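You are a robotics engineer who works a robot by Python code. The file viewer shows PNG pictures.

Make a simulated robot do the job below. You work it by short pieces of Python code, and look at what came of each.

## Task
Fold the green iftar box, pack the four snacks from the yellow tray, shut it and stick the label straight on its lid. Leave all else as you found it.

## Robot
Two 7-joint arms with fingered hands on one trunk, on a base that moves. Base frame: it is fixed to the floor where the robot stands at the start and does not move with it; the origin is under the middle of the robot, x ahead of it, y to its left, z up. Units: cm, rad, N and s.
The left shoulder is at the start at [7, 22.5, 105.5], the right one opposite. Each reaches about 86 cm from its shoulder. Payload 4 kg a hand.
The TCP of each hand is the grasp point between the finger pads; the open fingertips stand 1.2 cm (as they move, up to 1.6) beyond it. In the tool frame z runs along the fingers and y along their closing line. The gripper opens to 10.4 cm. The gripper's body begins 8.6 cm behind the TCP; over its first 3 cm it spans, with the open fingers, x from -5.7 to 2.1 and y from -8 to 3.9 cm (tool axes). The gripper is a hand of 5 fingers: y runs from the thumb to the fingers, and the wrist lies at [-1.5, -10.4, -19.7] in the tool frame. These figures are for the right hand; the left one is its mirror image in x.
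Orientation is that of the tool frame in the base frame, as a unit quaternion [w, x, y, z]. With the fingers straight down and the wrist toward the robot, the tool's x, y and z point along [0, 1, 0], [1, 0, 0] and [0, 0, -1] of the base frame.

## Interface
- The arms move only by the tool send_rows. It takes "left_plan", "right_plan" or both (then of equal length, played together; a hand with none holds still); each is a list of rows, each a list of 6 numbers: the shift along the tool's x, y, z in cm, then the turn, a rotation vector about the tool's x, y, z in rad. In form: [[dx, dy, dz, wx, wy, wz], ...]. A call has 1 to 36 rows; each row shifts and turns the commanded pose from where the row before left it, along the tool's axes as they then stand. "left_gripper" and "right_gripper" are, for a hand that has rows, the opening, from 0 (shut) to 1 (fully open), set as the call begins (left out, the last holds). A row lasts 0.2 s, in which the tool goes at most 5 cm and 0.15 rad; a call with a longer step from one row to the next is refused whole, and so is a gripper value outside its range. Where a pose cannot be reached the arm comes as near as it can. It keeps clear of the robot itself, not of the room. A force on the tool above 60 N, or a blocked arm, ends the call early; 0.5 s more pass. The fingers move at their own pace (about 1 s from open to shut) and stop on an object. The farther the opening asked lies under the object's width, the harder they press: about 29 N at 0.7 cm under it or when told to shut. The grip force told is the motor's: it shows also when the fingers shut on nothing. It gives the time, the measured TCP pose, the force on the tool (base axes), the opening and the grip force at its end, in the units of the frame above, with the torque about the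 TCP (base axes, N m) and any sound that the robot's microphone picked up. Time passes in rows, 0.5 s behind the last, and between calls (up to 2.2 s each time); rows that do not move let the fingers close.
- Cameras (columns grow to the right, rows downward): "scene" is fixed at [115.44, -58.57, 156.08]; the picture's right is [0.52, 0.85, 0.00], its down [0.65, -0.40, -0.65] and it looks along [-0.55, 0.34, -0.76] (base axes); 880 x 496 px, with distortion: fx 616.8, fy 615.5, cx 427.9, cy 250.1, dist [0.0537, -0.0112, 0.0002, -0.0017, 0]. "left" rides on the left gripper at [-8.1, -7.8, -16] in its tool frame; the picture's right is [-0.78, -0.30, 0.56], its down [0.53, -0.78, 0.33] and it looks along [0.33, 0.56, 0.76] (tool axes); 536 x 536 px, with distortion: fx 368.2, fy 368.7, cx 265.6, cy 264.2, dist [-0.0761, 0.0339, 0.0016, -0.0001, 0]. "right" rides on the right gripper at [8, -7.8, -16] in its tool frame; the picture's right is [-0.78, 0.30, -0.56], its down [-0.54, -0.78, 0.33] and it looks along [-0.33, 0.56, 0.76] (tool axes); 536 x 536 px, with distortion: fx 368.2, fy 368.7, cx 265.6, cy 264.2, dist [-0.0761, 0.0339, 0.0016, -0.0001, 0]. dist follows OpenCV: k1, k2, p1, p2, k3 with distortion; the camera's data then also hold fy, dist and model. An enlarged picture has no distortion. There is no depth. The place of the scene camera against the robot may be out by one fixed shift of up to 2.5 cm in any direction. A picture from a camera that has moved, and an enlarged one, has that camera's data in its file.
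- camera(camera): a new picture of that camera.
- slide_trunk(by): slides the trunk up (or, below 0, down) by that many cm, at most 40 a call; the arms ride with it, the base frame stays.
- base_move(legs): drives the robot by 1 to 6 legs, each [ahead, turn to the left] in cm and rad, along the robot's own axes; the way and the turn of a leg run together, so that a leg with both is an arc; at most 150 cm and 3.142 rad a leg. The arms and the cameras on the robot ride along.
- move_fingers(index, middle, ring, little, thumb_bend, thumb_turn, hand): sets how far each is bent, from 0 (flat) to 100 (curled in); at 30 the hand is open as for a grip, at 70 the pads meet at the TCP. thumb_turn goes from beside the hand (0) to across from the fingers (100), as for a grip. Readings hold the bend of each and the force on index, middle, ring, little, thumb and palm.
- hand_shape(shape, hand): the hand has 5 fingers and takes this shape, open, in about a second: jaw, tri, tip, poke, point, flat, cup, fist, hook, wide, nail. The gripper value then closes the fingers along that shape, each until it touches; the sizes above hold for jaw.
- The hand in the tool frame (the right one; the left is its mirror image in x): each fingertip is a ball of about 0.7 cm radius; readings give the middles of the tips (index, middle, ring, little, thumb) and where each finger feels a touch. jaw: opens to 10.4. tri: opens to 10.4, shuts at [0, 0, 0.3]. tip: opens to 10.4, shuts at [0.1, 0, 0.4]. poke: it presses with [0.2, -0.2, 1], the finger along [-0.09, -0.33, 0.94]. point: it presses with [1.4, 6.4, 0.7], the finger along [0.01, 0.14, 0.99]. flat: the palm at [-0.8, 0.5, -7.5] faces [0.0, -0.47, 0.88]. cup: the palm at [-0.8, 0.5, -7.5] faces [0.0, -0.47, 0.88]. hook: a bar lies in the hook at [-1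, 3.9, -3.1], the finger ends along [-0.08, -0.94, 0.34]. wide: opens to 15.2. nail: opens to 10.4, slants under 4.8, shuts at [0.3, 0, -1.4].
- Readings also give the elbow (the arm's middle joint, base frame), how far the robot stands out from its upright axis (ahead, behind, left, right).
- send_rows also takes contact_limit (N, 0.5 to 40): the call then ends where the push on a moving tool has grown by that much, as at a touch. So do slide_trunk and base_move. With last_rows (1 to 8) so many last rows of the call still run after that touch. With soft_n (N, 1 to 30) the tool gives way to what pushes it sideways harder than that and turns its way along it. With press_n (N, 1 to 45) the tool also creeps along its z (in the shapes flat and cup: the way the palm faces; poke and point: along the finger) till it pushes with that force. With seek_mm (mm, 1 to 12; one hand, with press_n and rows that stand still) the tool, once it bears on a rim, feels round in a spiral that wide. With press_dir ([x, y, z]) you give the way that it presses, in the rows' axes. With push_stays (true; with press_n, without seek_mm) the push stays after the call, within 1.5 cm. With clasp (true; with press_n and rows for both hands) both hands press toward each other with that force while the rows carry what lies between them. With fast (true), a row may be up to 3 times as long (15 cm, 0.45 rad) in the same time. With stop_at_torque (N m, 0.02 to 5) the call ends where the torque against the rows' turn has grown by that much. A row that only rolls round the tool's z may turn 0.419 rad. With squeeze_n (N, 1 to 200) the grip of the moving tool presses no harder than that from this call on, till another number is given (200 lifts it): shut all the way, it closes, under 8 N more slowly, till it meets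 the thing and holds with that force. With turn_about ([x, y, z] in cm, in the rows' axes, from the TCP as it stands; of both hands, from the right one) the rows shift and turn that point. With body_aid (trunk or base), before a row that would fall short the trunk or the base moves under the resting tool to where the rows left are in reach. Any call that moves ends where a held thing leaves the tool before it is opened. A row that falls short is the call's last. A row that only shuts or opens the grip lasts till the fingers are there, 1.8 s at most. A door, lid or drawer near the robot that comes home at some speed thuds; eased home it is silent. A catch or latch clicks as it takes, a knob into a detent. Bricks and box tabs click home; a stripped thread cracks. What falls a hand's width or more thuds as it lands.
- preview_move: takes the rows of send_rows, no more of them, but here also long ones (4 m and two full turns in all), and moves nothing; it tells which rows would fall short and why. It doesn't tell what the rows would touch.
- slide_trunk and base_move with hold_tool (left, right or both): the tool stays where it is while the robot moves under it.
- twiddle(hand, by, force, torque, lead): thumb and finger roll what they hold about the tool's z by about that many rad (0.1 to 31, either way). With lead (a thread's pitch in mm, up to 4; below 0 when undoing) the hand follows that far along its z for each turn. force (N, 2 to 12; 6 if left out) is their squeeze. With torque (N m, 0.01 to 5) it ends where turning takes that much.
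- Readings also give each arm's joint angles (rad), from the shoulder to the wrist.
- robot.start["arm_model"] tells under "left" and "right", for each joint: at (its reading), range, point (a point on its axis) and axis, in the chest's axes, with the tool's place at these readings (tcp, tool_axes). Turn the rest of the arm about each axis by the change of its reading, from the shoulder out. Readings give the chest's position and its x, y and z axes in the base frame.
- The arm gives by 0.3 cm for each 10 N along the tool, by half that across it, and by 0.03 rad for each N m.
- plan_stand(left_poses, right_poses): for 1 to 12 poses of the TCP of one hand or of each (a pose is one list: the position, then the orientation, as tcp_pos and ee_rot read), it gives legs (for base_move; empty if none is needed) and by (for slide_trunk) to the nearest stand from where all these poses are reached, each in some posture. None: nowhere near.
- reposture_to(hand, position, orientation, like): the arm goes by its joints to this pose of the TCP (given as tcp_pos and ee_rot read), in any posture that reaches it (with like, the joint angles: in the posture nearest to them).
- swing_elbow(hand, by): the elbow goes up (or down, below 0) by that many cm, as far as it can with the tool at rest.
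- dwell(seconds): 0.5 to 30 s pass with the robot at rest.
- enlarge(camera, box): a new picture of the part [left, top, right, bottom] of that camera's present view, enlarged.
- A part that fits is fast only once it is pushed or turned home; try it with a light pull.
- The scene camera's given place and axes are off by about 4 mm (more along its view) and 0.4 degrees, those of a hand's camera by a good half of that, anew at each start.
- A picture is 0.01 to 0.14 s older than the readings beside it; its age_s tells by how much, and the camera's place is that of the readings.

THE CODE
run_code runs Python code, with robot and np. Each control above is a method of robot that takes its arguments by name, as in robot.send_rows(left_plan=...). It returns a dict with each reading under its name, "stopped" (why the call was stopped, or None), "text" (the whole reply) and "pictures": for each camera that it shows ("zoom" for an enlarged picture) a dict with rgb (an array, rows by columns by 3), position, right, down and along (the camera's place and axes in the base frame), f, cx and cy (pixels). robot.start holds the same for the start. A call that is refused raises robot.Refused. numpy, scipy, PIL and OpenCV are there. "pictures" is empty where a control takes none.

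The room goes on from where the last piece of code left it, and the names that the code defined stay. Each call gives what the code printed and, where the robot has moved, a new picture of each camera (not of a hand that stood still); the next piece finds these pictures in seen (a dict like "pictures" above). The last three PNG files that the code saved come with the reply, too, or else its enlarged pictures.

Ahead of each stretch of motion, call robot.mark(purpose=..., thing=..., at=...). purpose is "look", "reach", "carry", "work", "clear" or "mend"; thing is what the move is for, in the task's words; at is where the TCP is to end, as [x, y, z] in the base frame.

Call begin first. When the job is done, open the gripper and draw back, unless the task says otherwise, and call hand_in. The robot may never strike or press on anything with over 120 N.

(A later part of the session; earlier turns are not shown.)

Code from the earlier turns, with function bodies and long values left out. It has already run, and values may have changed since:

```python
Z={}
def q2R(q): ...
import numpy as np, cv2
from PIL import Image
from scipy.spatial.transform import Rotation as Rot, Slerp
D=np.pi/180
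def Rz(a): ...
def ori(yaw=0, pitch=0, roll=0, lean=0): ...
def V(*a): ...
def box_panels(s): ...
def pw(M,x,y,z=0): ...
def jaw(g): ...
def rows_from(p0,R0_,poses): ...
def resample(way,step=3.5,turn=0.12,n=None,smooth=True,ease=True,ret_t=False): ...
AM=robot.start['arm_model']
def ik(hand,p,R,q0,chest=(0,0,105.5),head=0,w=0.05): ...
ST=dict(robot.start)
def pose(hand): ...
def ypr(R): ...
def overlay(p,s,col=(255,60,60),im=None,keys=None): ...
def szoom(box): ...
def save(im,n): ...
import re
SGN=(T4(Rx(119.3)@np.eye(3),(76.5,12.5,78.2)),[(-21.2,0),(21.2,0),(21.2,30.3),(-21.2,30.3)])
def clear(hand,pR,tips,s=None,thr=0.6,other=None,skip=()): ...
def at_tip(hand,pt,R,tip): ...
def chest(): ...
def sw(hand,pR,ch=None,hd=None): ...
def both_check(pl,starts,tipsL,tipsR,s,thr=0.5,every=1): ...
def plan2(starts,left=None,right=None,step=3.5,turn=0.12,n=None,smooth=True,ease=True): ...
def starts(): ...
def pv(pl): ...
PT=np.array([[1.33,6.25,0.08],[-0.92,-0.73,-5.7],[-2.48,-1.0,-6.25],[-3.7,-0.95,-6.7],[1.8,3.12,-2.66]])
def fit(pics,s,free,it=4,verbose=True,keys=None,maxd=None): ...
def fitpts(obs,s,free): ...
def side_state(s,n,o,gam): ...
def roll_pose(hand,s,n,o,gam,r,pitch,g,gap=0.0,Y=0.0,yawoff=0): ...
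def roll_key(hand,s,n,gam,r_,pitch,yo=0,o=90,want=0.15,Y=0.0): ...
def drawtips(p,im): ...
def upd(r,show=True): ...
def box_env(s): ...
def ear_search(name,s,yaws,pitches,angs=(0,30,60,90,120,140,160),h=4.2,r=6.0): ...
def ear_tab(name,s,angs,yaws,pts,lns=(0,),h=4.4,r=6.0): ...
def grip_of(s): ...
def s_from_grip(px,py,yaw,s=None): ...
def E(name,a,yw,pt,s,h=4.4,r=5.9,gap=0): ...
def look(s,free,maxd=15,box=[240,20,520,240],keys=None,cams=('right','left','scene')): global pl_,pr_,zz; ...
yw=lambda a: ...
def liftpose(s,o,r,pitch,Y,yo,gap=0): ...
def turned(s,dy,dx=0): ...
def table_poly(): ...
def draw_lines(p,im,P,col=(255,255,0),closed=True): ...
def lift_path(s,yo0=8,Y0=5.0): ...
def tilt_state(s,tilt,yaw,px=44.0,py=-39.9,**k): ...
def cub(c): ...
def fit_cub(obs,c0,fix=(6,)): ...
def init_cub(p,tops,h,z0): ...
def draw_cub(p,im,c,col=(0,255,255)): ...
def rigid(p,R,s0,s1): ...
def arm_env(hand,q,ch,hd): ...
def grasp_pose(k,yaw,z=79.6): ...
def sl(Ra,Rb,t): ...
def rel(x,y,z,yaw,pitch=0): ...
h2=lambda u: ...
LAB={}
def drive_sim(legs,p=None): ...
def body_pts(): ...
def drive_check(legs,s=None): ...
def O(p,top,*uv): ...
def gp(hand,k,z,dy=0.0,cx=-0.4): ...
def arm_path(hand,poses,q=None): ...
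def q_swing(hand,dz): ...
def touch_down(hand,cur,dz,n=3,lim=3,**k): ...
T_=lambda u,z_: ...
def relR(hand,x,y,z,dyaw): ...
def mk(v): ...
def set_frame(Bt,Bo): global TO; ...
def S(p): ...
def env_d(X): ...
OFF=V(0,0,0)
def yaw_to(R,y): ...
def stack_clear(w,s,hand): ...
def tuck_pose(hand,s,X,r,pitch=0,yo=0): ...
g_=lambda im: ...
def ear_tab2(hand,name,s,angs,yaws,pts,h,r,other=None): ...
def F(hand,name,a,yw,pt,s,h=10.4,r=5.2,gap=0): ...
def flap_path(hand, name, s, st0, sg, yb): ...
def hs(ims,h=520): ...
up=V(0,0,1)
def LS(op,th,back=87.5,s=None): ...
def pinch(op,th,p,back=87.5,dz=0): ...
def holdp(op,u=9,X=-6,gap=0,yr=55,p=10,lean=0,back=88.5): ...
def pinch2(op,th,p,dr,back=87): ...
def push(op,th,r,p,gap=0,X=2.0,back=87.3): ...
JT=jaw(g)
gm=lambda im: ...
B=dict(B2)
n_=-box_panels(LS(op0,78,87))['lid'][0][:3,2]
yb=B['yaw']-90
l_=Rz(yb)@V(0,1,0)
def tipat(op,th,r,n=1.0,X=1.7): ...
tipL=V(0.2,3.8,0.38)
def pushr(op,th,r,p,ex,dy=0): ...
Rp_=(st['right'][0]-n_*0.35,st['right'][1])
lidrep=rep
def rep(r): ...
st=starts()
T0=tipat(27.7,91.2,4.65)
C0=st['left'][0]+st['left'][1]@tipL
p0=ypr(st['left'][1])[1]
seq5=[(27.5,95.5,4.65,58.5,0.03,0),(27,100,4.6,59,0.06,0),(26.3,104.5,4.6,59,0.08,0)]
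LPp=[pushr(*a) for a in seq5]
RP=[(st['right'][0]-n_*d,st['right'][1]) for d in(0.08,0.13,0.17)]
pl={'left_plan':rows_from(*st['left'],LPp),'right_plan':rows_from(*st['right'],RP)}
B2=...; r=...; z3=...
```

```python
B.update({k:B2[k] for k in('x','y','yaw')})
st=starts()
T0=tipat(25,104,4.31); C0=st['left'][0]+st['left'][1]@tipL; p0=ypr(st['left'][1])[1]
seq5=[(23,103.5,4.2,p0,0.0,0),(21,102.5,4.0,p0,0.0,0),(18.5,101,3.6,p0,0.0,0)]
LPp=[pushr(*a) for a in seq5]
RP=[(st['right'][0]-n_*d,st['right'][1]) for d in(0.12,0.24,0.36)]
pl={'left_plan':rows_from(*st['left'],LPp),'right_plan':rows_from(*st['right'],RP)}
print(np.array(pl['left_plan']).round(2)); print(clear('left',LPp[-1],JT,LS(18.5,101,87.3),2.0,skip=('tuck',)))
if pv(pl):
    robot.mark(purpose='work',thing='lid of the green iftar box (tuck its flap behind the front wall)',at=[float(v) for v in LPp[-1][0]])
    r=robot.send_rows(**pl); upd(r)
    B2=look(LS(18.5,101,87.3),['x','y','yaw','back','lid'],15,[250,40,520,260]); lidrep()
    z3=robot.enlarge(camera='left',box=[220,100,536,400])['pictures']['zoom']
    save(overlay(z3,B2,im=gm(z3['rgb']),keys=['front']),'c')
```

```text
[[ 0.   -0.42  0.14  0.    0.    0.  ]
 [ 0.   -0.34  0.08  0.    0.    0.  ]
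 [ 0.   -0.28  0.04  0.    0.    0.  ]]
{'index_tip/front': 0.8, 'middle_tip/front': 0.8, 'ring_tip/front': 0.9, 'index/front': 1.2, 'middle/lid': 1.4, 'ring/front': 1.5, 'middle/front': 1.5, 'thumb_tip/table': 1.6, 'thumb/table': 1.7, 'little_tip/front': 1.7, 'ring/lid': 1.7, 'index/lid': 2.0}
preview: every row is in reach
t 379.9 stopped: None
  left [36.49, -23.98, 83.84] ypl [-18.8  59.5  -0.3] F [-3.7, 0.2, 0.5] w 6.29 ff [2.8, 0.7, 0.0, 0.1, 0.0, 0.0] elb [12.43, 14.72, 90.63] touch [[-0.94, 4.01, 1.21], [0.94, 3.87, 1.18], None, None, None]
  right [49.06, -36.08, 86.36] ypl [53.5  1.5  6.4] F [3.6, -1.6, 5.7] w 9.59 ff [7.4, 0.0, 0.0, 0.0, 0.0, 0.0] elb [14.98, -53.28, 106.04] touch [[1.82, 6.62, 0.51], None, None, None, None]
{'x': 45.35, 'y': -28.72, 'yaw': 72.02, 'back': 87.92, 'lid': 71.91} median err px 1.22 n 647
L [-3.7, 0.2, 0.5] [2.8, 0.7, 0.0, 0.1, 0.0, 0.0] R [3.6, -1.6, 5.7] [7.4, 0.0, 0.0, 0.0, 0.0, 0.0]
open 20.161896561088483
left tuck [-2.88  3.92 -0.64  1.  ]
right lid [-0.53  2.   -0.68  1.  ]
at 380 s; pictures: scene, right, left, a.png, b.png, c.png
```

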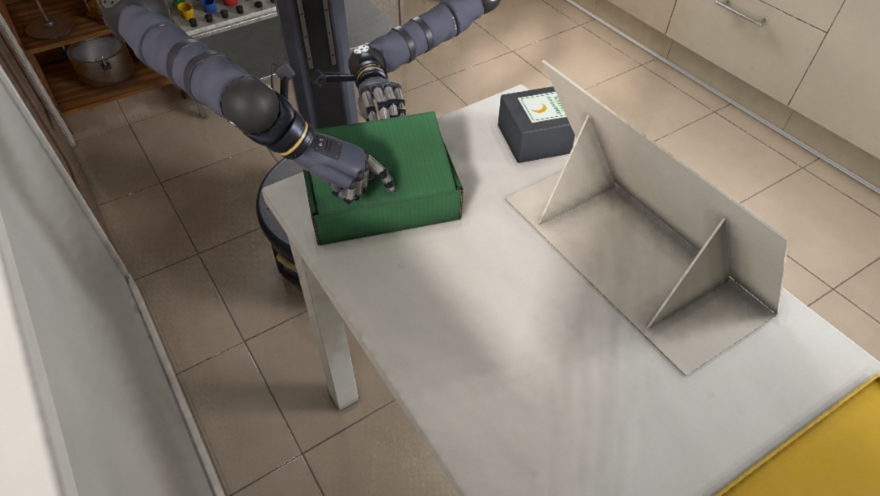

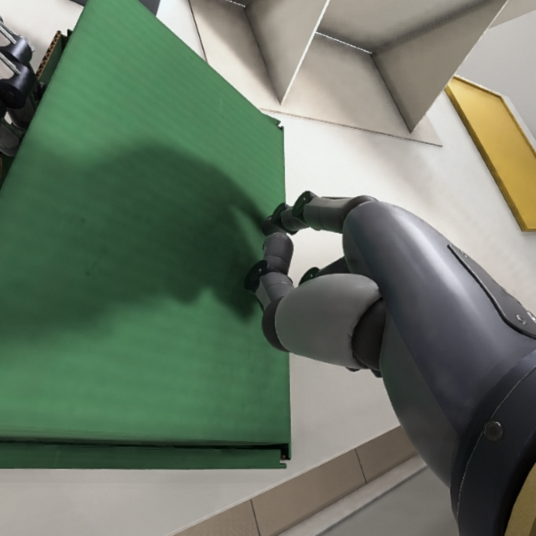

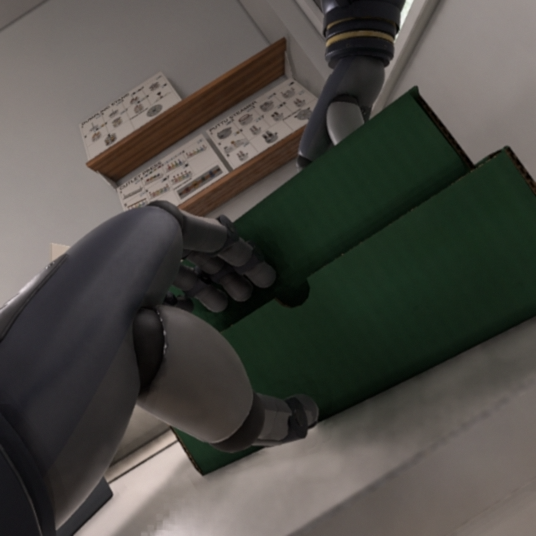

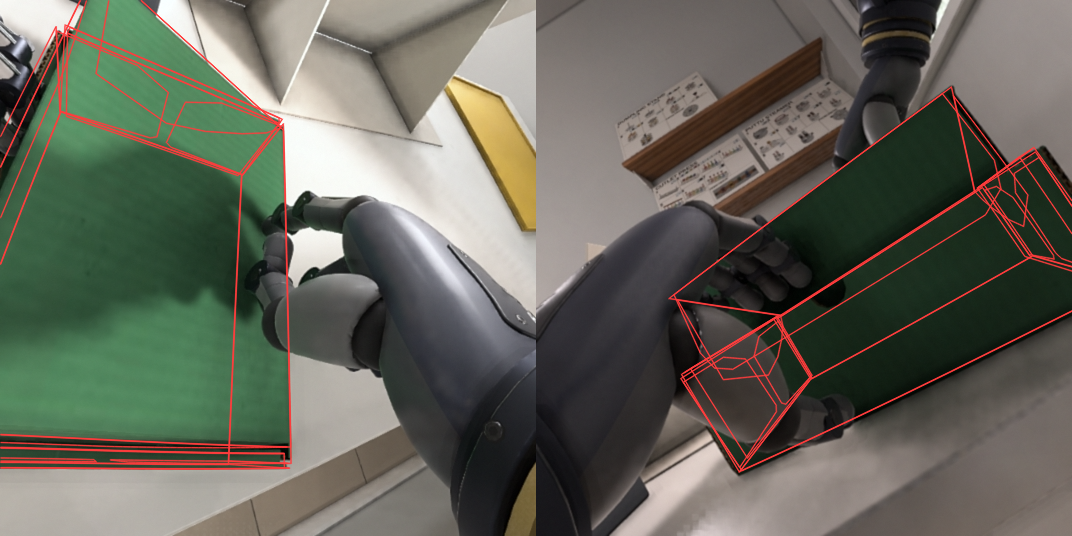

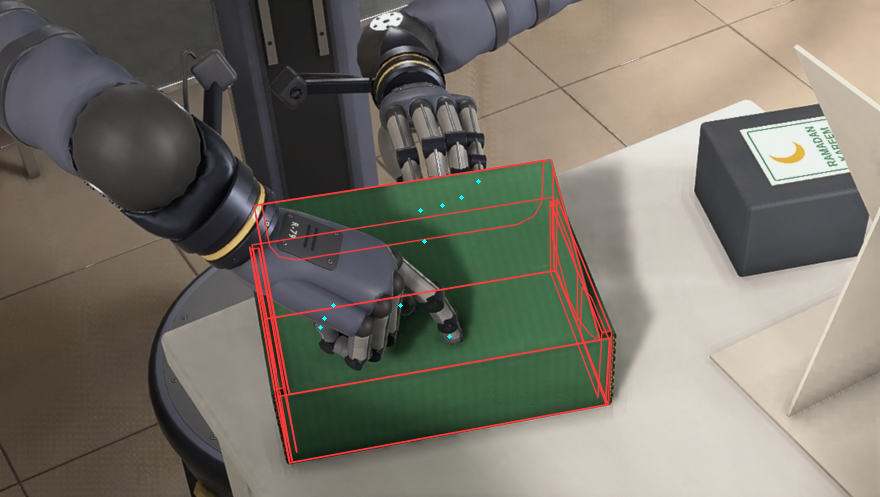

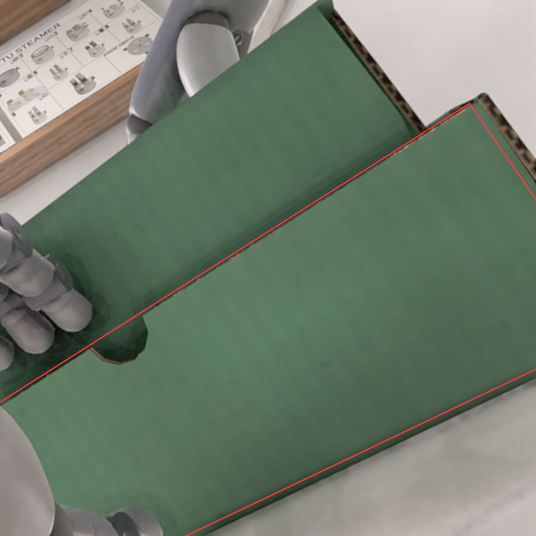

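```python
B.update({k:B2[k] for k in('x','y','yaw')}); yb=B['yaw']-90; f_=Rz(yb)@V(1,0,0); l_=Rz(yb)@V(0,1,0)
st=starts(); tipL=V(0.25,3.9,0.37)
def lidp(op,u,gap,p,X=1.2,back=87.7): return at_tip('left',pw(box_panels(LS(op,90,back))['lid'][0],-X,u,-(0.85+gap)),ori(yb,p),tipL*[-1,1,1])
C0=st['left'][0]+st['left'][1]@tipL
tp=lambda c,p:(c-ori(yb,p)@tipL,ori(yb,p))
Wl=[tp(C0-f_*1.5+up*0.9,56),tp(C0-f_*1.3+up*4.0,47),lidp(20.5,15.0,1.3,41),lidp(20.5,13.2,0.5,39)]
LPp=resample([st['left']]+Wl,n=8)
for w in LPp: print(w[0].round(1),clear('left',w,JT,LS(20.3,99,87.7),1.0,('right',pose('right'),PT)))
for op in(20,10,0,-1.5): print(op,clear('left',lidp(op,13.2,0,39),JT,LS(op,90+op/2,87.7),2.0,('right',pose('right'),PT),skip=('tuck',)))
pl={'left_plan':rows_from(*st['left'],LPp)}
if pv(pl):
    robot.mark(purpose='reach',thing='lid of the green iftar box (its front edge)',at=[float(v) for v in LPp[-1][0]])
    r=robot.send_rows(**pl); upd(r)
    B2=look(LS(20,99,87.7),['x','y','yaw','back','lid','front'],15,[250,40,520,260]); lidrep()
```

```text
[ 35.7 -23.9  84. ] {'index_tip/tuck': 0.5, 'middle_tip/tuck': 0.5, 'index_tip/front': 0.7, 'middle_tip/front': 0.7, 'ring_tip/tuck': 0.8, 'middle/tuck': 0.8, 'index/tuck': 1.0}
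[ 34.9 -23.6  85.1] {}
[ 34.8 -23.5  86.7] {}
[ 34.7 -23.5  88.2] {}
[ 35.7 -24.1  89.5] {'middle_tip/lid': 0.9, 'middle_tip/tuck': 0.9, 'index_tip/lid': 1.0, 'index_tip/tuck': 1.0}
[ 37.1 -25.   90.3] {'index_tip/lid': 1.0, 'middle_tip/lid': 1.0, 'index_tip/tuck': 1.0, 'middle_tip/tuck': 1.0}
[ 38.7 -25.6  90. ] {}
[ 39.  -25.7  89.2] {'index_tip/lid': 0.5, 'middle_tip/lid': 0.5, 'ring_tip/lid': 0.8, 'thumb_tip/front': 1.0}
20 {'index_tip/lid': -0.1, 'middle_tip/lid': -0.1, 'ring_tip/lid': 0.2, 'index/lid': 0.6, 'middle/lid': 0.7, 'thumb_tip/front': 0.9, 'ring/lid': 0.9, 'little_tip/lid': 1.0, 'little/lid': 1.6, 'thumb/front': 1.7}
10 {'middle_tip/lid': -0.1, 'index_tip/lid': -0.0, 'ring_tip/lid': 0.3, 'index/lid': 0.6, 'middle/lid': 0.8, 'ring/lid': 1.0, 'little_tip/lid': 1.3, 'thumb_tip/front': 1.7, 'little/lid': 1.9}
0 {'index_tip/lid': -0.0, 'middle_tip/lid': -0.0, 'ring_tip/lid': 0.3, 'index/lid': 0.7, 'middle/lid': 0.8, 'ring/lid': 1.0, 'little_tip/lid': 1.5}
-1.5 {'index_tip/lid': -0.0, 'middle_tip/lid': -0.0, 'ring_tip/lid': 0.3, 'index/lid': 0.7, 'middle/lid': 0.8, 'ring/lid': 1.0, 'little_tip/lid': 1.6}
preview: every row is in reach
t 382.0 stopped: None
  left [38.98, -25.52, 89.22] ypl [-18.5  39.1   0.3] F [0.3, -0.4, -0.4] w 6.42 ff [0.0, 0.0, 0.0, 0.0, 0.0, 0.0] elb [16.1, 12.57, 91.8] touch None
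  right [49.05, -36.07, 86.38] ypl [53.7  1.7  6.3] F [3.6, -0.9, 7.4] w 0.01 ff [8.1, 0.0, 0.0, 0.0, 0.0, 0.0] elb [15.11, -53.43, 106.23] touch [[1.72, 6.51, 0.47], None, None, None, None]
{'x': 44.96, 'y': -28.55, 'yaw': 72.25, 'back': 84.8, 'lid': 75.45, 'front': 93.4} median err px 0.89 n 800
L [0.3, -0.4, -0.4] [0.0, 0.0, 0.0, 0.0, 0.0, 0.0] R [3.6, -0.9, 7.4] [8.1, 0.0, 0.0, 0.0, 0.0, 0.0]
open 19.750032641186948
left tuck [-2.13 -1.13  2.39  1.  ]
right lid [-0.37  2.   -0.64  1.  ]
at 382 s; pictures: scene, right, left, a.png, b.png
```

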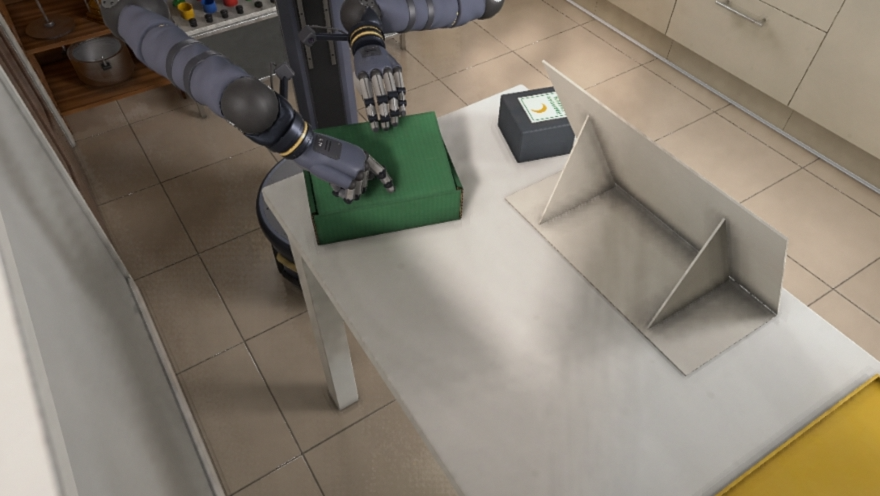

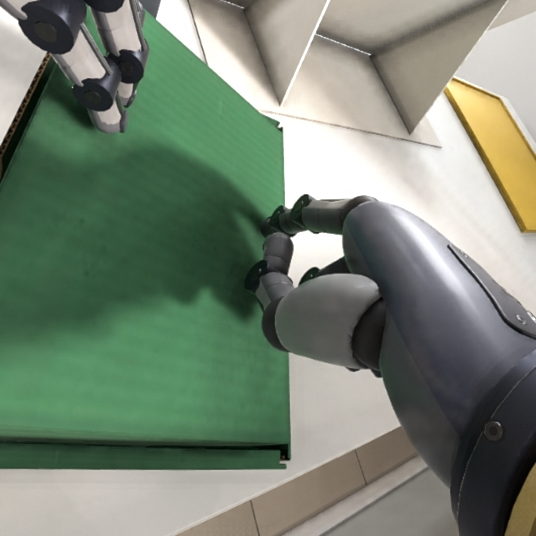

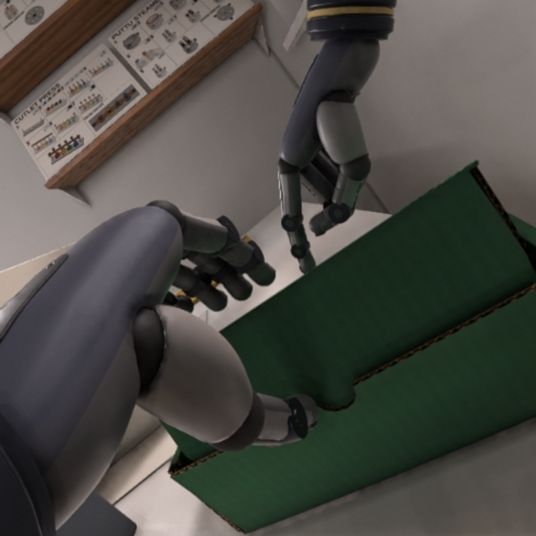

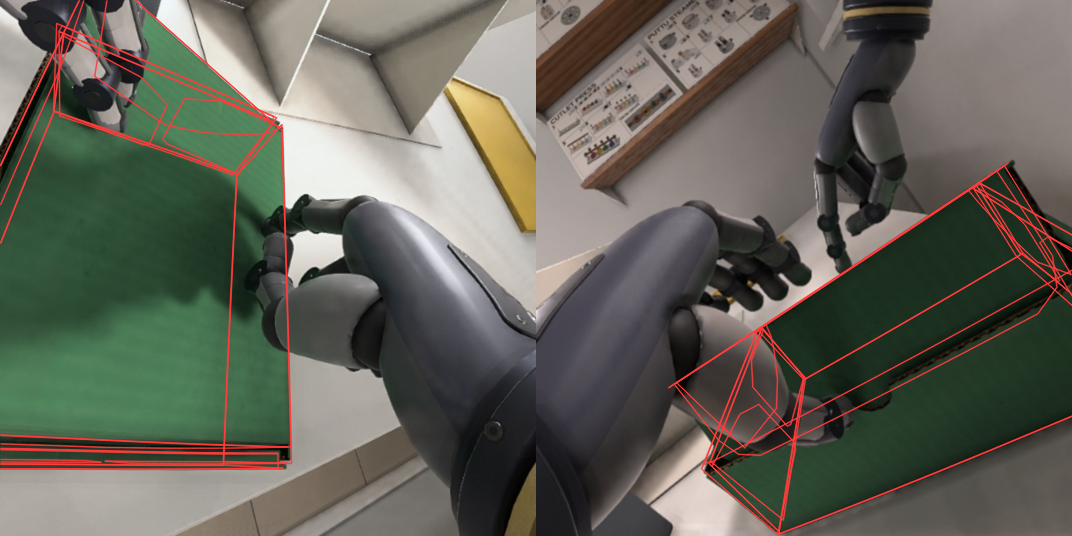

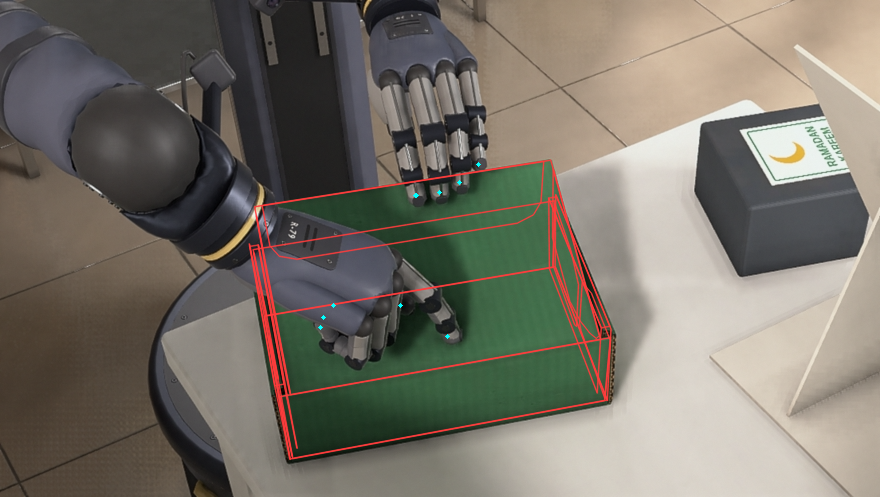

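```python
st=starts()
ops=[18.5,15,11.5,8,5,2.5,0.5,-1.2,-2.5]
LPp=[lidp(o,13.2,-0.05,39) for o in ops]
RP=[(st['right'][0]+up*d,st['right'][1]) for d in(0,0,0,0.3,0.7,1.1,1.5,1.8,2.0)]
pl={'left_plan':rows_from(*st['left'],LPp),'right_plan':rows_from(*st['right'],RP)}
if pv(pl):
    robot.mark(purpose='work',thing='lid of the green iftar box (press it shut)',at=[float(v) for v in LPp[-1][0]])
    r=robot.send_rows(**pl,contact_limit=8); upd(r)
    B2=look(LS(0,90,87.7),['x','y','yaw','back','lid'],15,[250,40,520,260]); lidrep()
    p,R=pose('left'); print((p+np.array(ST['left_fingertips'])@R.T).round(2))
```

```text
preview: every row is in reach
t 384.8 stopped: None
  left [37.71, -25.09, 83.73] ypl [-18.6  39.    0.4] F [-1.3, -0.9, 4.7] w 6.29 ff [0.8, 3.6, 0.1, 0.1, 0.0, 0.0] elb [13.8, 13.21, 91.07] touch [[-0.59, 3.37, 0.7], [0.97, 3.73, 1.22], None, None, None]
  right [48.62, -35.88, 88.04] ypl [54.2  0.5  6.3] F [0.4, 0.0, 0.3] w 9.59 ff [0.0, 0.1, 0.1, 0.0, 0.1, 0.0] elb [15.32, -53.71, 107.35] touch None
{'x': 45.33, 'y': -28.67, 'yaw': 72.01, 'back': 87.07, 'lid': 91.85} median err px 1.08 n 660
L [-1.3, -0.9, 4.7] [0.8, 3.6, 0.1, 0.1, 0.0, 0.0] R [0.4, 0.0, 0.3] [0.0, 0.1, 0.1, 0.0, 0.1, 0.0]
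open 1.0811167577029153
left tuck [-2.06 -0.21  2.04  1.  ]
right lid [-0.49  2.29 -2.71  1.  ]
[[ 40.52 -26.67  85.79]
 [ 41.14 -25.14  85.9 ]
 [ 41.44 -23.55  86.25]
 [ 41.34 -21.86  87.16]
 [ 35.03 -24.09  81.06]]
at 385 s; pictures: scene, right, left, a.png, b.png
```

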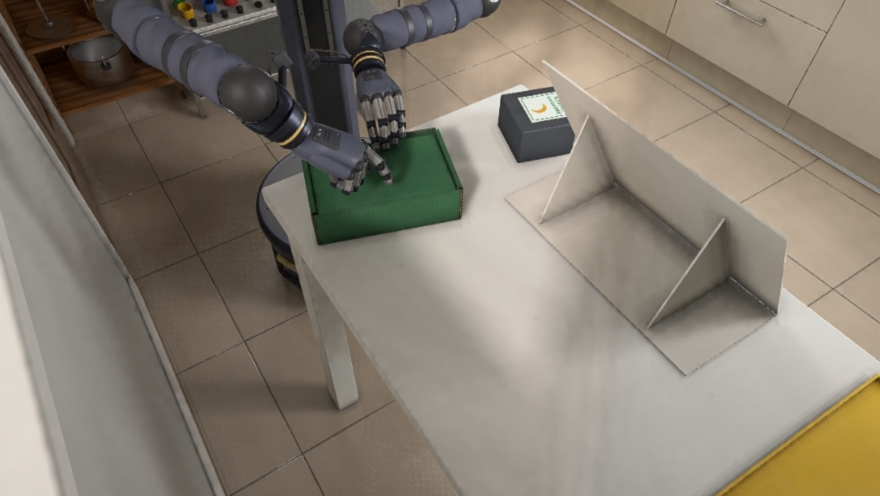

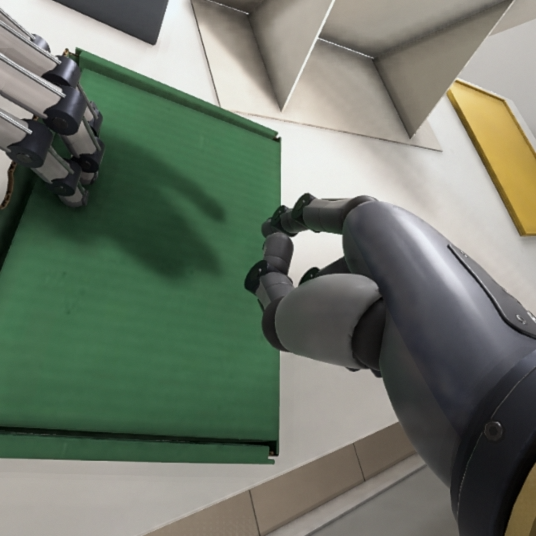

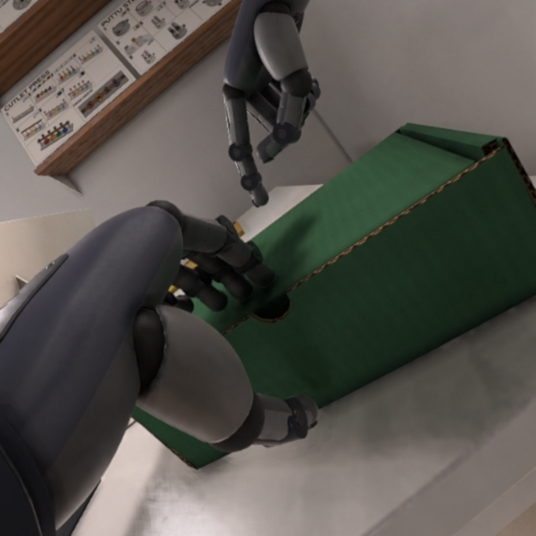

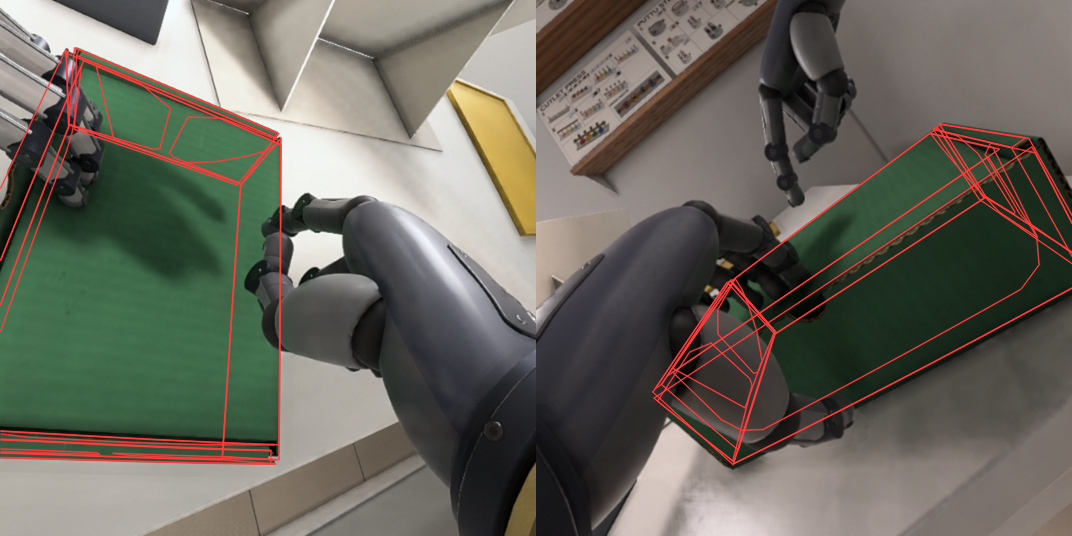

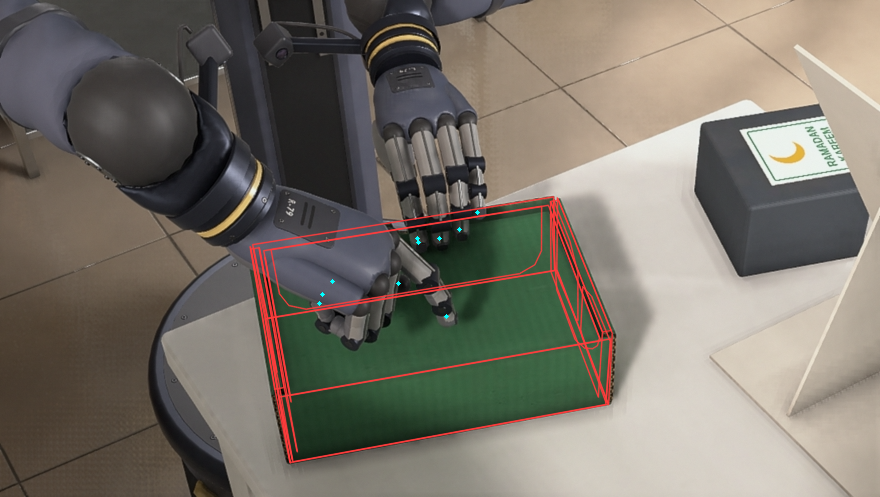

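```python
B.update({k:B2[k] for k in('x','y','yaw')}); B.update(back=87.3,lid=92.7,tuck=88,front=85)
print('LAB',LAB); print(TO); print(SGN[0],SGN[1]); print('OFF',OFF)
zl=szoom([490,70,590,170])
z4=robot.enlarge(camera='left',box=[380,100,536,256])['pictures']['zoom']
save(zl['rgb'],'a'); save(gm(z4['rgb']),'b')
```

```text
LAB {'BL': array([52.03, 14.1 , 84.94]), 'BR': array([44.7 , 16.37, 84.75]), 'TL': array([48.2 ,  2.99, 85.58]), 'TR': array([41.  ,  5.15, 85.44]), 'barL_out': array([52.28, 11.33, 85.12]), 'barR_out': array([42.78, 14.28, 84.82]), 'barR_in': array([42.51, 13.53, 84.81]), 'blk_nearL': array([41.55, 13.45, 84.92])}
[[ 1.    0.01  0.    0.69]
 [-0.01  1.   -0.   -1.53]
 [-0.    0.    1.    0.  ]
 [ 0.    0.    0.    1.  ]]
[[ 1.    0.    0.   76.5 ]
 [ 0.   -0.49 -0.87 12.5 ]
 [ 0.    0.87 -0.49 78.2 ]
 [ 0.    0.    0.    1.  ]] [(-21.2, 0), (21.2, 0), (21.2, 30.3), (-21.2, 30.3)]
OFF [0. 0. 0.]
at 385 s; pictures: a.png, b.png
```

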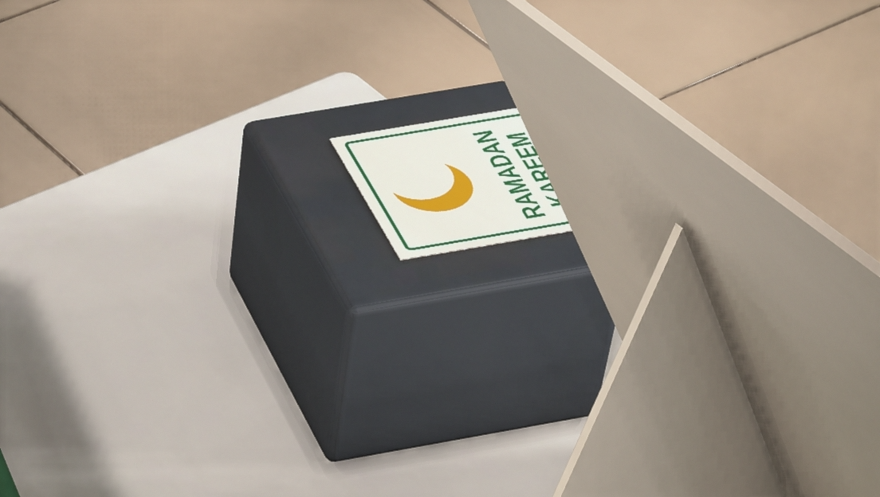

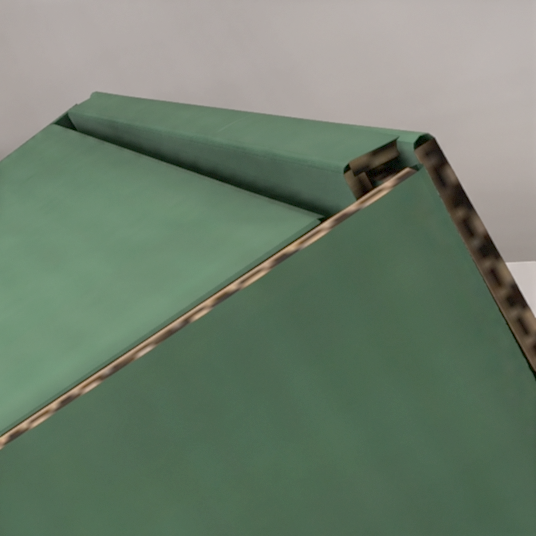

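```python
print(list(Z.keys()))
import os; print(sorted(os.listdir('.'))[:100])
toO=lambda p:TO[:3,:3]@np.array(p)+TO[:3,3]
LO={k:toO(v) for k,v in LAB.items()}; print(LO)
aL=(LO['TL']+LO['TR']-LO['BL']-LO['BR']); aL[2]=0; aL/=np.linalg.norm(aL); wL=np.cross(up,aL); print(aL,wL,np.degrees(np.arctan2(aL[1],aL[0])))
Eend=(LO['BL']+LO['BR'])/2
def Rlab(a,tau,dl):
    w=np.cross(up,a); ad=a*np.cos(tau*D)-up*np.sin(tau*D); n=up*np.cos(tau*D)+a*np.sin(tau*D)
    z=ad*np.cos(dl*D)+w*np.sin(dl*D); return np.stack([np.cross(n,z),n,z],1)
c0,h0=chest(); rg=np.array(AM['left']['range']); q0=np.array(ST['left_joint angles'])
cen=V(B['x'],B['y'],0)
def tryik(hand,w,dz,qs):
    best=None
    for q in qs:
        q,e,pts=ik(hand,*w,q,c0+up*dz,h0); m=np.minimum(q-rg[:,0],rg[:,1]-q).min()
        if best is None or (e<0.3,m)>(best[1]<0.3,best[2]): best=(q,e,m,pts[3])
    return best
for dz in (0,-10,-18):
    for tau in (25,40,55):
        for dl in (15,30,45):
            wp=(Eend+aL*1.3+up*0.5,Rlab(aL,tau,dl)); wq=(cen-f_*4.5-l_*1.9+up*88.5,Rlab(f_,25,dl))
            a=tryik('left',wp,dz,[q0,V(1.2,0.6,-0.9,0.9,-1,-1.4,0.5)]); b=tryik('left',wq,dz,[q0])
            print(dz,tau,dl,'pick',sw('left',wp,c0+up*dz),round(a[1],1),a[0].round(1),a[3].round(0),'| place',sw('left',wq,c0+up*dz),round(b[1],1),b[0].round(1),b[3].round(0))
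```

```text
['s_a', 's_b', 's_c', 'r_a', 'l_a', 's_d', 'l_b', 's_e', 's_f', 'r_b', 'r_c', 'l_c', 's_all', 'h_r', 'h_l', 'h_r2', 'l_label', 'l_tray', 'tmp', 's_tray', 'lab_l', 'lab_r', 'lab_s', 't_l1', 't_l2', 't_r']
['.link', '.mark', '.new', '.shown', 'a.png', 'b.png', 'c.png', 'h_l.png', 'h_r.png', 'h_r2.png', 'l.png', 'l_a.png', 'l_b.png', 'l_c.png', 'l_label.png', 'l_tray.png', 'lab_l.png', 'lab_r.png', 'lib.py', 'now.json', 'ov.png', 'ov2.png', 'pics', 'printed.txt', 'r.png', 'r_a.png', 'r_b.png', 'r_c.png', 's_a.png', 's_b.png', 's_c.png', 's_d.png', 's_e.png', 's_f.png', 'sign.png', 't_l1.png', 't_l2.png', 't_r.png', 'tiles.png', 'tmp.png', 'top.png', 'top2.png', 'z.png', 'z1.png']
{'BL': array([52.91, 11.87, 84.94]), 'BR': array([45.61, 14.23, 84.75]), 'TL': array([48.93,  0.81, 85.58]), 'TR': array([41.76,  3.07, 85.44]), 'barL_out': array([53.12,  9.09, 85.12]), 'barR_out': array([43.66, 12.17, 84.82]), 'barR_in': array([43.38, 11.42, 84.81]), 'blk_nearL': array([42.42, 11.36, 84.92])}
[-0.33 -0.94  0.  ] [ 0.94 -0.33  0.  ] -109.40796716437336
0 25 15 pick 69.2 3.7 [ 0.9  0.7 -1.3  0.2 -0.   2.   0.9] [ 25.  21. 103.] | place 49.6 0.0 [ 0.5  0.1 -1.3  1.5 -1.3 -1.4  1.6] [15.  5. 91.]
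0 25 30 pick 65.9 1.3 [ 0.8  0.7 -0.9  0.1 -0.2  2.   0.8] [ 24.  21. 102.] | place 53.4 0.0 [ 0.5 -0.  -1.3  1.3 -1.4 -1.6  1.4] [15. -0. 91.]
0 25 45 pick 62.8 0.0 [ 0.5  0.8 -0.5  0.5 -0.2  1.7  0.7] [18. 25. 99.] | place 58.0 0.0 [ 0.6 -0.2 -1.4  1.  -1.3 -1.8  1.4] [15. -6. 93.]
0 40 15 pick 66.1 1.4 [ 0.9  0.7 -1.1  0.1 -0.4  2.   0.8] [ 26.  20. 105.] | place 49.6 0.0 [ 0.5  0.1 -1.3  1.5 -1.3 -1.4  1.6] [15.  5. 91.]
0 40 30 pick 63.0 0.0 [ 0.7  0.8 -0.8  0.5 -0.4  1.7  0.8] [ 21.  26. 103.] | place 53.4 0.0 [ 0.5 -0.  -1.3  1.3 -1.4 -1.6  1.4] [15. -0. 91.]
0 40 45 pick 60.2 0.0 [ 0.4  0.9 -0.7  0.8 -0.2  1.5  0.6] [ 16.  29. 102.] | place 58.0 0.0 [ 0.6 -0.2 -1.4  1.  -1.3 -1.8  1.4] [15. -6. 93.]
0 55 15 pick 62.6 0.0 [ 0.9  0.9 -1.1  0.6 -0.6  1.7  0.9] [ 24.  26. 107.] | place 49.6 0.0 [ 0.5  0.1 -1.3  1.5 -1.3 -1.4  1.6] [15.  5. 91.]
0 55 30 pick 59.5 0.0 [ 0.7  1.  -1.   0.9 -0.4  1.4  0.7] [ 19.  30. 107.] | place 53.4 0.0 [ 0.5 -0.  -1.3  1.3 -1.4 -1.6  1.4] [15. -0. 91.]
0 55 45 pick 57.0 0.0 [ 0.4  1.1 -0.8  1.1 -0.2  1.2  0.5] [ 15.  33. 106.] | place 58.0 0.0 [ 0.6 -0.2 -1.4  1.  -1.3 -1.8  1.4] [15. -6. 93.]
-10 25 15 pick 64.6 0.7 [ 1.   0.8 -1.2  0.4 -0.   2.   1.1] [25. 24. 97.] | place 43.6 0.0 [ 0.5  0.1 -1.2  1.8 -1.2 -1.4  1.3] [17.  5. 82.]
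-10 25 30 pick 60.9 0.0 [ 0.6  0.9 -0.7  0.8 -0.1  1.7  1. ] [19. 29. 94.] | place 47.8 0.0 [ 0.5 -0.  -1.3  1.6 -1.3 -1.6  1.1] [17. -0. 82.]
-10 25 45 pick 57.3 0.0 [ 0.3  1.  -0.5  1.1 -0.   1.4  0.8] [14. 32. 93.] | place 52.6 0.0 [ 0.6 -0.2 -1.3  1.3 -1.4 -1.8  1.1] [17. -5. 84.]
-10 40 15 pick 62.2 0.0 [ 0.9  0.9 -1.   0.6 -0.4  1.8  1.1] [23. 27. 98.] | place 43.6 0.0 [ 0.5  0.1 -1.2  1.8 -1.2 -1.4  1.3] [17.  5. 82.]
-10 40 30 pick 58.6 0.0 [ 0.7  1.1 -0.9  1.  -0.2  1.5  0.9] [18. 32. 99.] | place 47.8 0.0 [ 0.5 -0.  -1.3  1.6 -1.3 -1.6  1.1] [17. -0. 82.]
-10 40 45 pick 55.3 0.0 [ 0.4  1.2 -0.7  1.2 -0.   1.3  0.7] [14. 34. 98.] | place 52.6 0.0 [ 0.6 -0.2 -1.3  1.3 -1.4 -1.8  1.1] [17. -5. 84.]
-10 55 15 pick 59.3 0.0 [ 1.   1.1 -1.2  0.9 -0.5  1.6  1.1] [ 22.  30. 102.] | place 43.6 0.0 [ 0.5  0.1 -1.2  1.8 -1.2 -1.4  1.3] [17.  5. 82.]
-10 55 30 pick 55.8 0.0 [ 0.8  1.2 -1.1  1.2 -0.3  1.3  0.9] [ 17.  34. 102.] | place 47.8 0.0 [ 0.5 -0.  -1.3  1.6 -1.3 -1.6  1.1] [17. -0. 82.]
-10 55 45 pick 52.7 0.0 [ 0.6  1.3 -0.9  1.3 -0.1  1.1  0.6] [ 14.  36. 103.] | place 52.6 0.0 [ 0.6 -0.2 -1.3  1.3 -1.4 -1.8  1.1] [17. -5. 84.]
-18 25 15 pick 61.8 0.0 [ 0.9  0.9 -0.8  0.7 -0.2  1.9  1.3] [23. 28. 90.] | place 39.9 0.0 [ 0.6  0.1 -1.2  1.9 -1.1 -1.4  1. ] [19.  3. 75.]
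-18 25 30 pick 57.9 0.0 [ 0.6  1.1 -0.7  1.  -0.   1.5  1.1] [17. 32. 90.] | place 44.3 0.0 [ 0.6 -0.1 -1.2  1.7 -1.3 -1.6  0.9] [18. -2. 76.]
-18 25 45 pick 53.9 0.0 [ 0.3  1.2 -0.4  1.3  0.1  1.3  0.9] [13. 35. 90.] | place 49.4 0.0 [ 0.7 -0.2 -1.2  1.5 -1.4 -1.8  0.8] [18. -6. 77.]
-18 40 15 pick 60.0 0.0 [ 1.   1.1 -1.   0.8 -0.3  1.7  1.3] [22. 30. 94.] | place 39.9 0.0 [ 0.6  0.1 -1.2  1.9 -1.1 -1.4  1. ] [19.  3. 75.]
-18 40 30 pick 56.2 0.0 [ 0.8  1.2 -0.9  1.1 -0.1  1.4  1.1] [17. 34. 94.] | place 44.3 0.0 [ 0.6 -0.1 -1.2  1.7 -1.3 -1.6  0.9] [18. -2. 76.]
-18 40 45 pick 52.4 0.0 [ 0.6  1.4 -0.9  1.4  0.1  1.2  0.7] [13. 36. 96.] | place 49.4 0.0 [ 0.7 -0.2 -1.2  1.5 -1.4 -1.8  0.8] [18. -6. 77.]
-18 55 15 pick 57.8 0.0 [ 1.2  1.2 -1.2  1.  -0.5  1.6  1.3] [21. 32. 97.] | place 39.9 0.0 [ 0.6  0.1 -1.2  1.9 -1.1 -1.4  1. ] [19.  3. 75.]
-18 55 30 pick 54.0 0.0 [ 1.   1.3 -1.1  1.3 -0.3  1.3  1.1] [16. 35. 98.] | place 44.3 0.0 [ 0.6 -0.1 -1.2  1.7 -1.3 -1.6  0.9] [18. -2. 76.]
-18 55 45 pick 50.5 0.0 [ 0.8  1.5 -1.   1.5 -0.1  1.1  0.7] [13. 37. 99.] | place 49.4 0.0 [ 0.7 -0.2 -1.2  1.5 -1.4 -1.8  0.8] [18. -6. 77.]
at 385 s; pictures: none, as the robot has not moved
```

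```python
save(hs([Z['lab_l']['rgb'],Z['lab_r']['rgb']],640),'a'); save(hs([Z['l_label']['rgb']],640),'b')
for k in('lab_l','lab_r','l_label'): print(k,np.round(Z[k]['position'],1),np.round(Z[k]['along'],2))
Image.open('sign.png').save('c.png')
```

```text
lab_l [ 27.2  10.8 108.9] [ 0.53  0.37 -0.76]
lab_r [ 27.9  -0.9 108.8] [ 0.65 -0.08 -0.75]
l_label [ 39.   -2.2 126.2] [ 0.66  0.34 -0.67]
at 385 s; pictures: a.png, b.png, c.png
```

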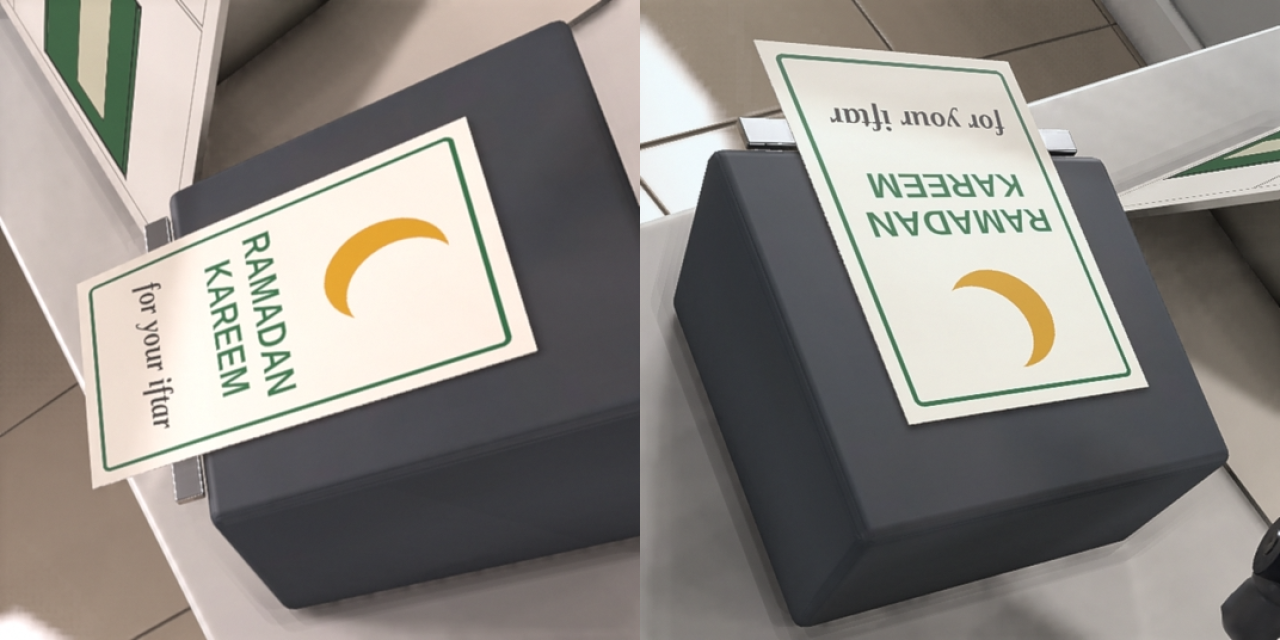

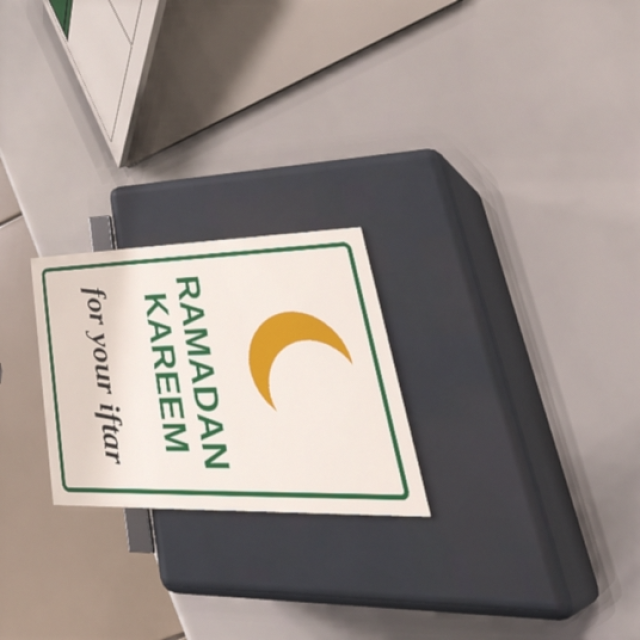

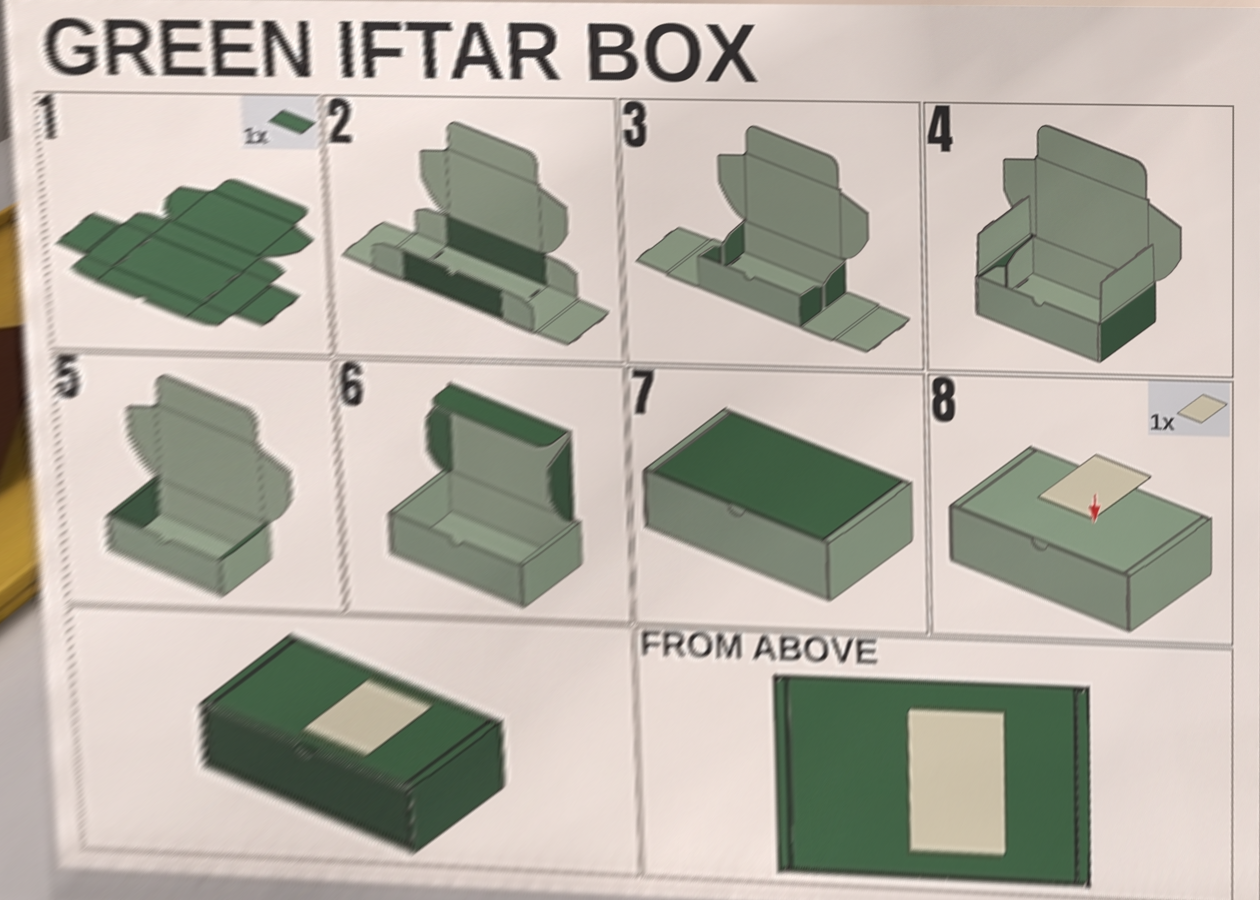

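```python
TAU,DL=42,28
Hh=Eend+aL*2.9; Hh[2]=85.35   # first hinge of the label
def pick_pose(Hh,a,tau=TAU,dl=DL,r=1.5,side=0.0):
    R=Rlab(a,tau,dl); w=np.cross(up,a); P=Hh-r*(a*np.cos(tau*D)-up*np.sin(tau*D))+w*side
    return P-R@V(0,-0.3,0.3),R
PK=pick_pose(Hh,aL); print(PK[0],ypr(PK[1]))
Pre=(PK[0]-aL*4.0-up*0.3,PK[1])
st=starts(); dzT=-10
L1=(st['left'][0]+up*3.0-f_*0.3,st['left'][1])
L2=(V(37.5,-16,95),ori(-25,40))
L3=(V(40,2,99),ori(-48,44))
L4=(V(46,14.5,98.5),(Rot.from_matrix(PK[1])).as_matrix())
L5=(Pre[0]-up*dzT,Pre[1])
def lidpt(X,Y,z): return V(B['x'],B['y'],0)+l_*X-f_*Y+up*z
RWt=at_tip('right',lidpt(-13,-5,93-dzT),ori(yb+78,2,0,4),PT[0])
LPp=resample([st['left'],L1,L2,L3,L4,L5],step=3.8,turn=0.12)
RP=resample([st['right'],(st['right'][0]+up*5-l_*2,st['right'][1]),RWt],n=9); RP+=[RP[-1]]*(len(LPp)-len(RP))
pl={'left_plan':rows_from(*st['left'],LPp),'right_plan':rows_from(*st['right'],RP)}
print(len(LPp)); both_check(pl,st,jaw(0.3),PT,B,thr=1.2)
q=np.array(ST['left_joint angles'])
for w in LPp:
    q,e,pts=ik('left',*w,q,c0,h0); print(round(e,1),q.round(2),pts[3].round(0),sw('left',w))
pv(pl)
for d in (0,3,6,10): print(d,clear('left',(L5[0]-up*d,L5[1]),jaw(0.3),None,2.5))
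print(clear('left',PK,jaw(0.3),None,2.5),clear('left',PK,jaw(0),None,2.5))
```

```text
[48.53 11.41 86.75] [-87.85  51.51  18.31]
18
1 L {'index_tip/lid': 0.2, 'middle_tip/lid': 0.2, 'index_tip/tuck': 0.4, 'middle_tip/tuck': 0.4} R {}
0.0 [ 0.36  0.35 -1.16  1.93 -0.75 -1.22  1.28] [14. 13. 91.] 39.8
0.0 [ 0.39  0.41 -1.14  2.06 -0.67 -1.23  1.21] [15. 15. 92.] 36.5
0.0 [ 0.4   0.52 -1.11  2.18 -0.59 -1.22  1.18] [16. 18. 93.] 33.2
0.0 [ 0.41  0.64 -1.06  2.29 -0.5  -1.2   1.17] [16. 22. 95.] 30.1
0.0 [ 0.4   0.81 -1.01  2.38 -0.42 -1.09  1.21] [16. 26. 99.] 27.7
0.0 [ 0.38  1.03 -0.95  2.42 -0.37 -0.89  1.31] [ 14.  31. 104.] 26.5
0.0 [ 0.33  1.24 -0.87  2.41 -0.4  -0.67  1.47] [ 13.  35. 109.] 26.6
0.0 [ 0.24  1.43 -0.79  2.37 -0.62 -0.47  1.8 ] [ 11.  37. 115.] 27.9
0.0 [ 0.24  1.59 -0.82  2.28 -1.21 -0.36  2.47] [  9.  38. 120.] 30.4
0.4 [-0.55  2.01 -0.3   2.17 -1.57 -0.8   3.  ] [ 16.  34. 131.] 33.8
2.1 [-0.74  2.26 -0.37  2.09 -1.57 -1.18  3.  ] [ 21.  28. 134.] 37.5
3.3 [-0.92  2.46 -0.47  1.97 -1.57 -1.53  3.  ] [ 26.  23. 134.] 41.5
4.1 [-1.06  2.57 -0.56  1.82 -1.58 -1.78  3.  ] [ 29.  19. 132.] 45.6
4.6 [-1.13  2.57 -0.58  1.67 -1.64 -1.88  3.  ] [ 29.  19. 130.] 49.5
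5.0 [-1.15  2.57 -0.6   1.55 -1.71 -1.92  3.  ] [ 29.  19. 130.] 53.0
5.4 [-1.15  2.54 -0.57  1.45 -1.8  -1.92  3.  ] [ 29.  20. 130.] 56.0
6.8 [-1.15  2.5  -0.51  1.38 -1.83 -1.85  3.  ] [ 29.  21. 129.] 59.2
7.6 [-1.15  2.47 -0.45  1.37 -1.84 -1.78  3.  ] [ 28.  22. 129.] 60.8
preview: every row is in reach
0 {}
3 {}
6 {}
10 {}
{'thumb_tip/block': 1.4, 'index_tip/block': 2.1, 'thumb/block': 2.1} {'thumb_tip/block': 0.6, 'index_tip/block': 0.9, 'thumb/block': 1.2, 'middle_tip/block': 1.5, 'index/block': 1.6, 'middle/block': 2.2, 'ring_tip/block': 2.5}
at 385 s; pictures: scene
```

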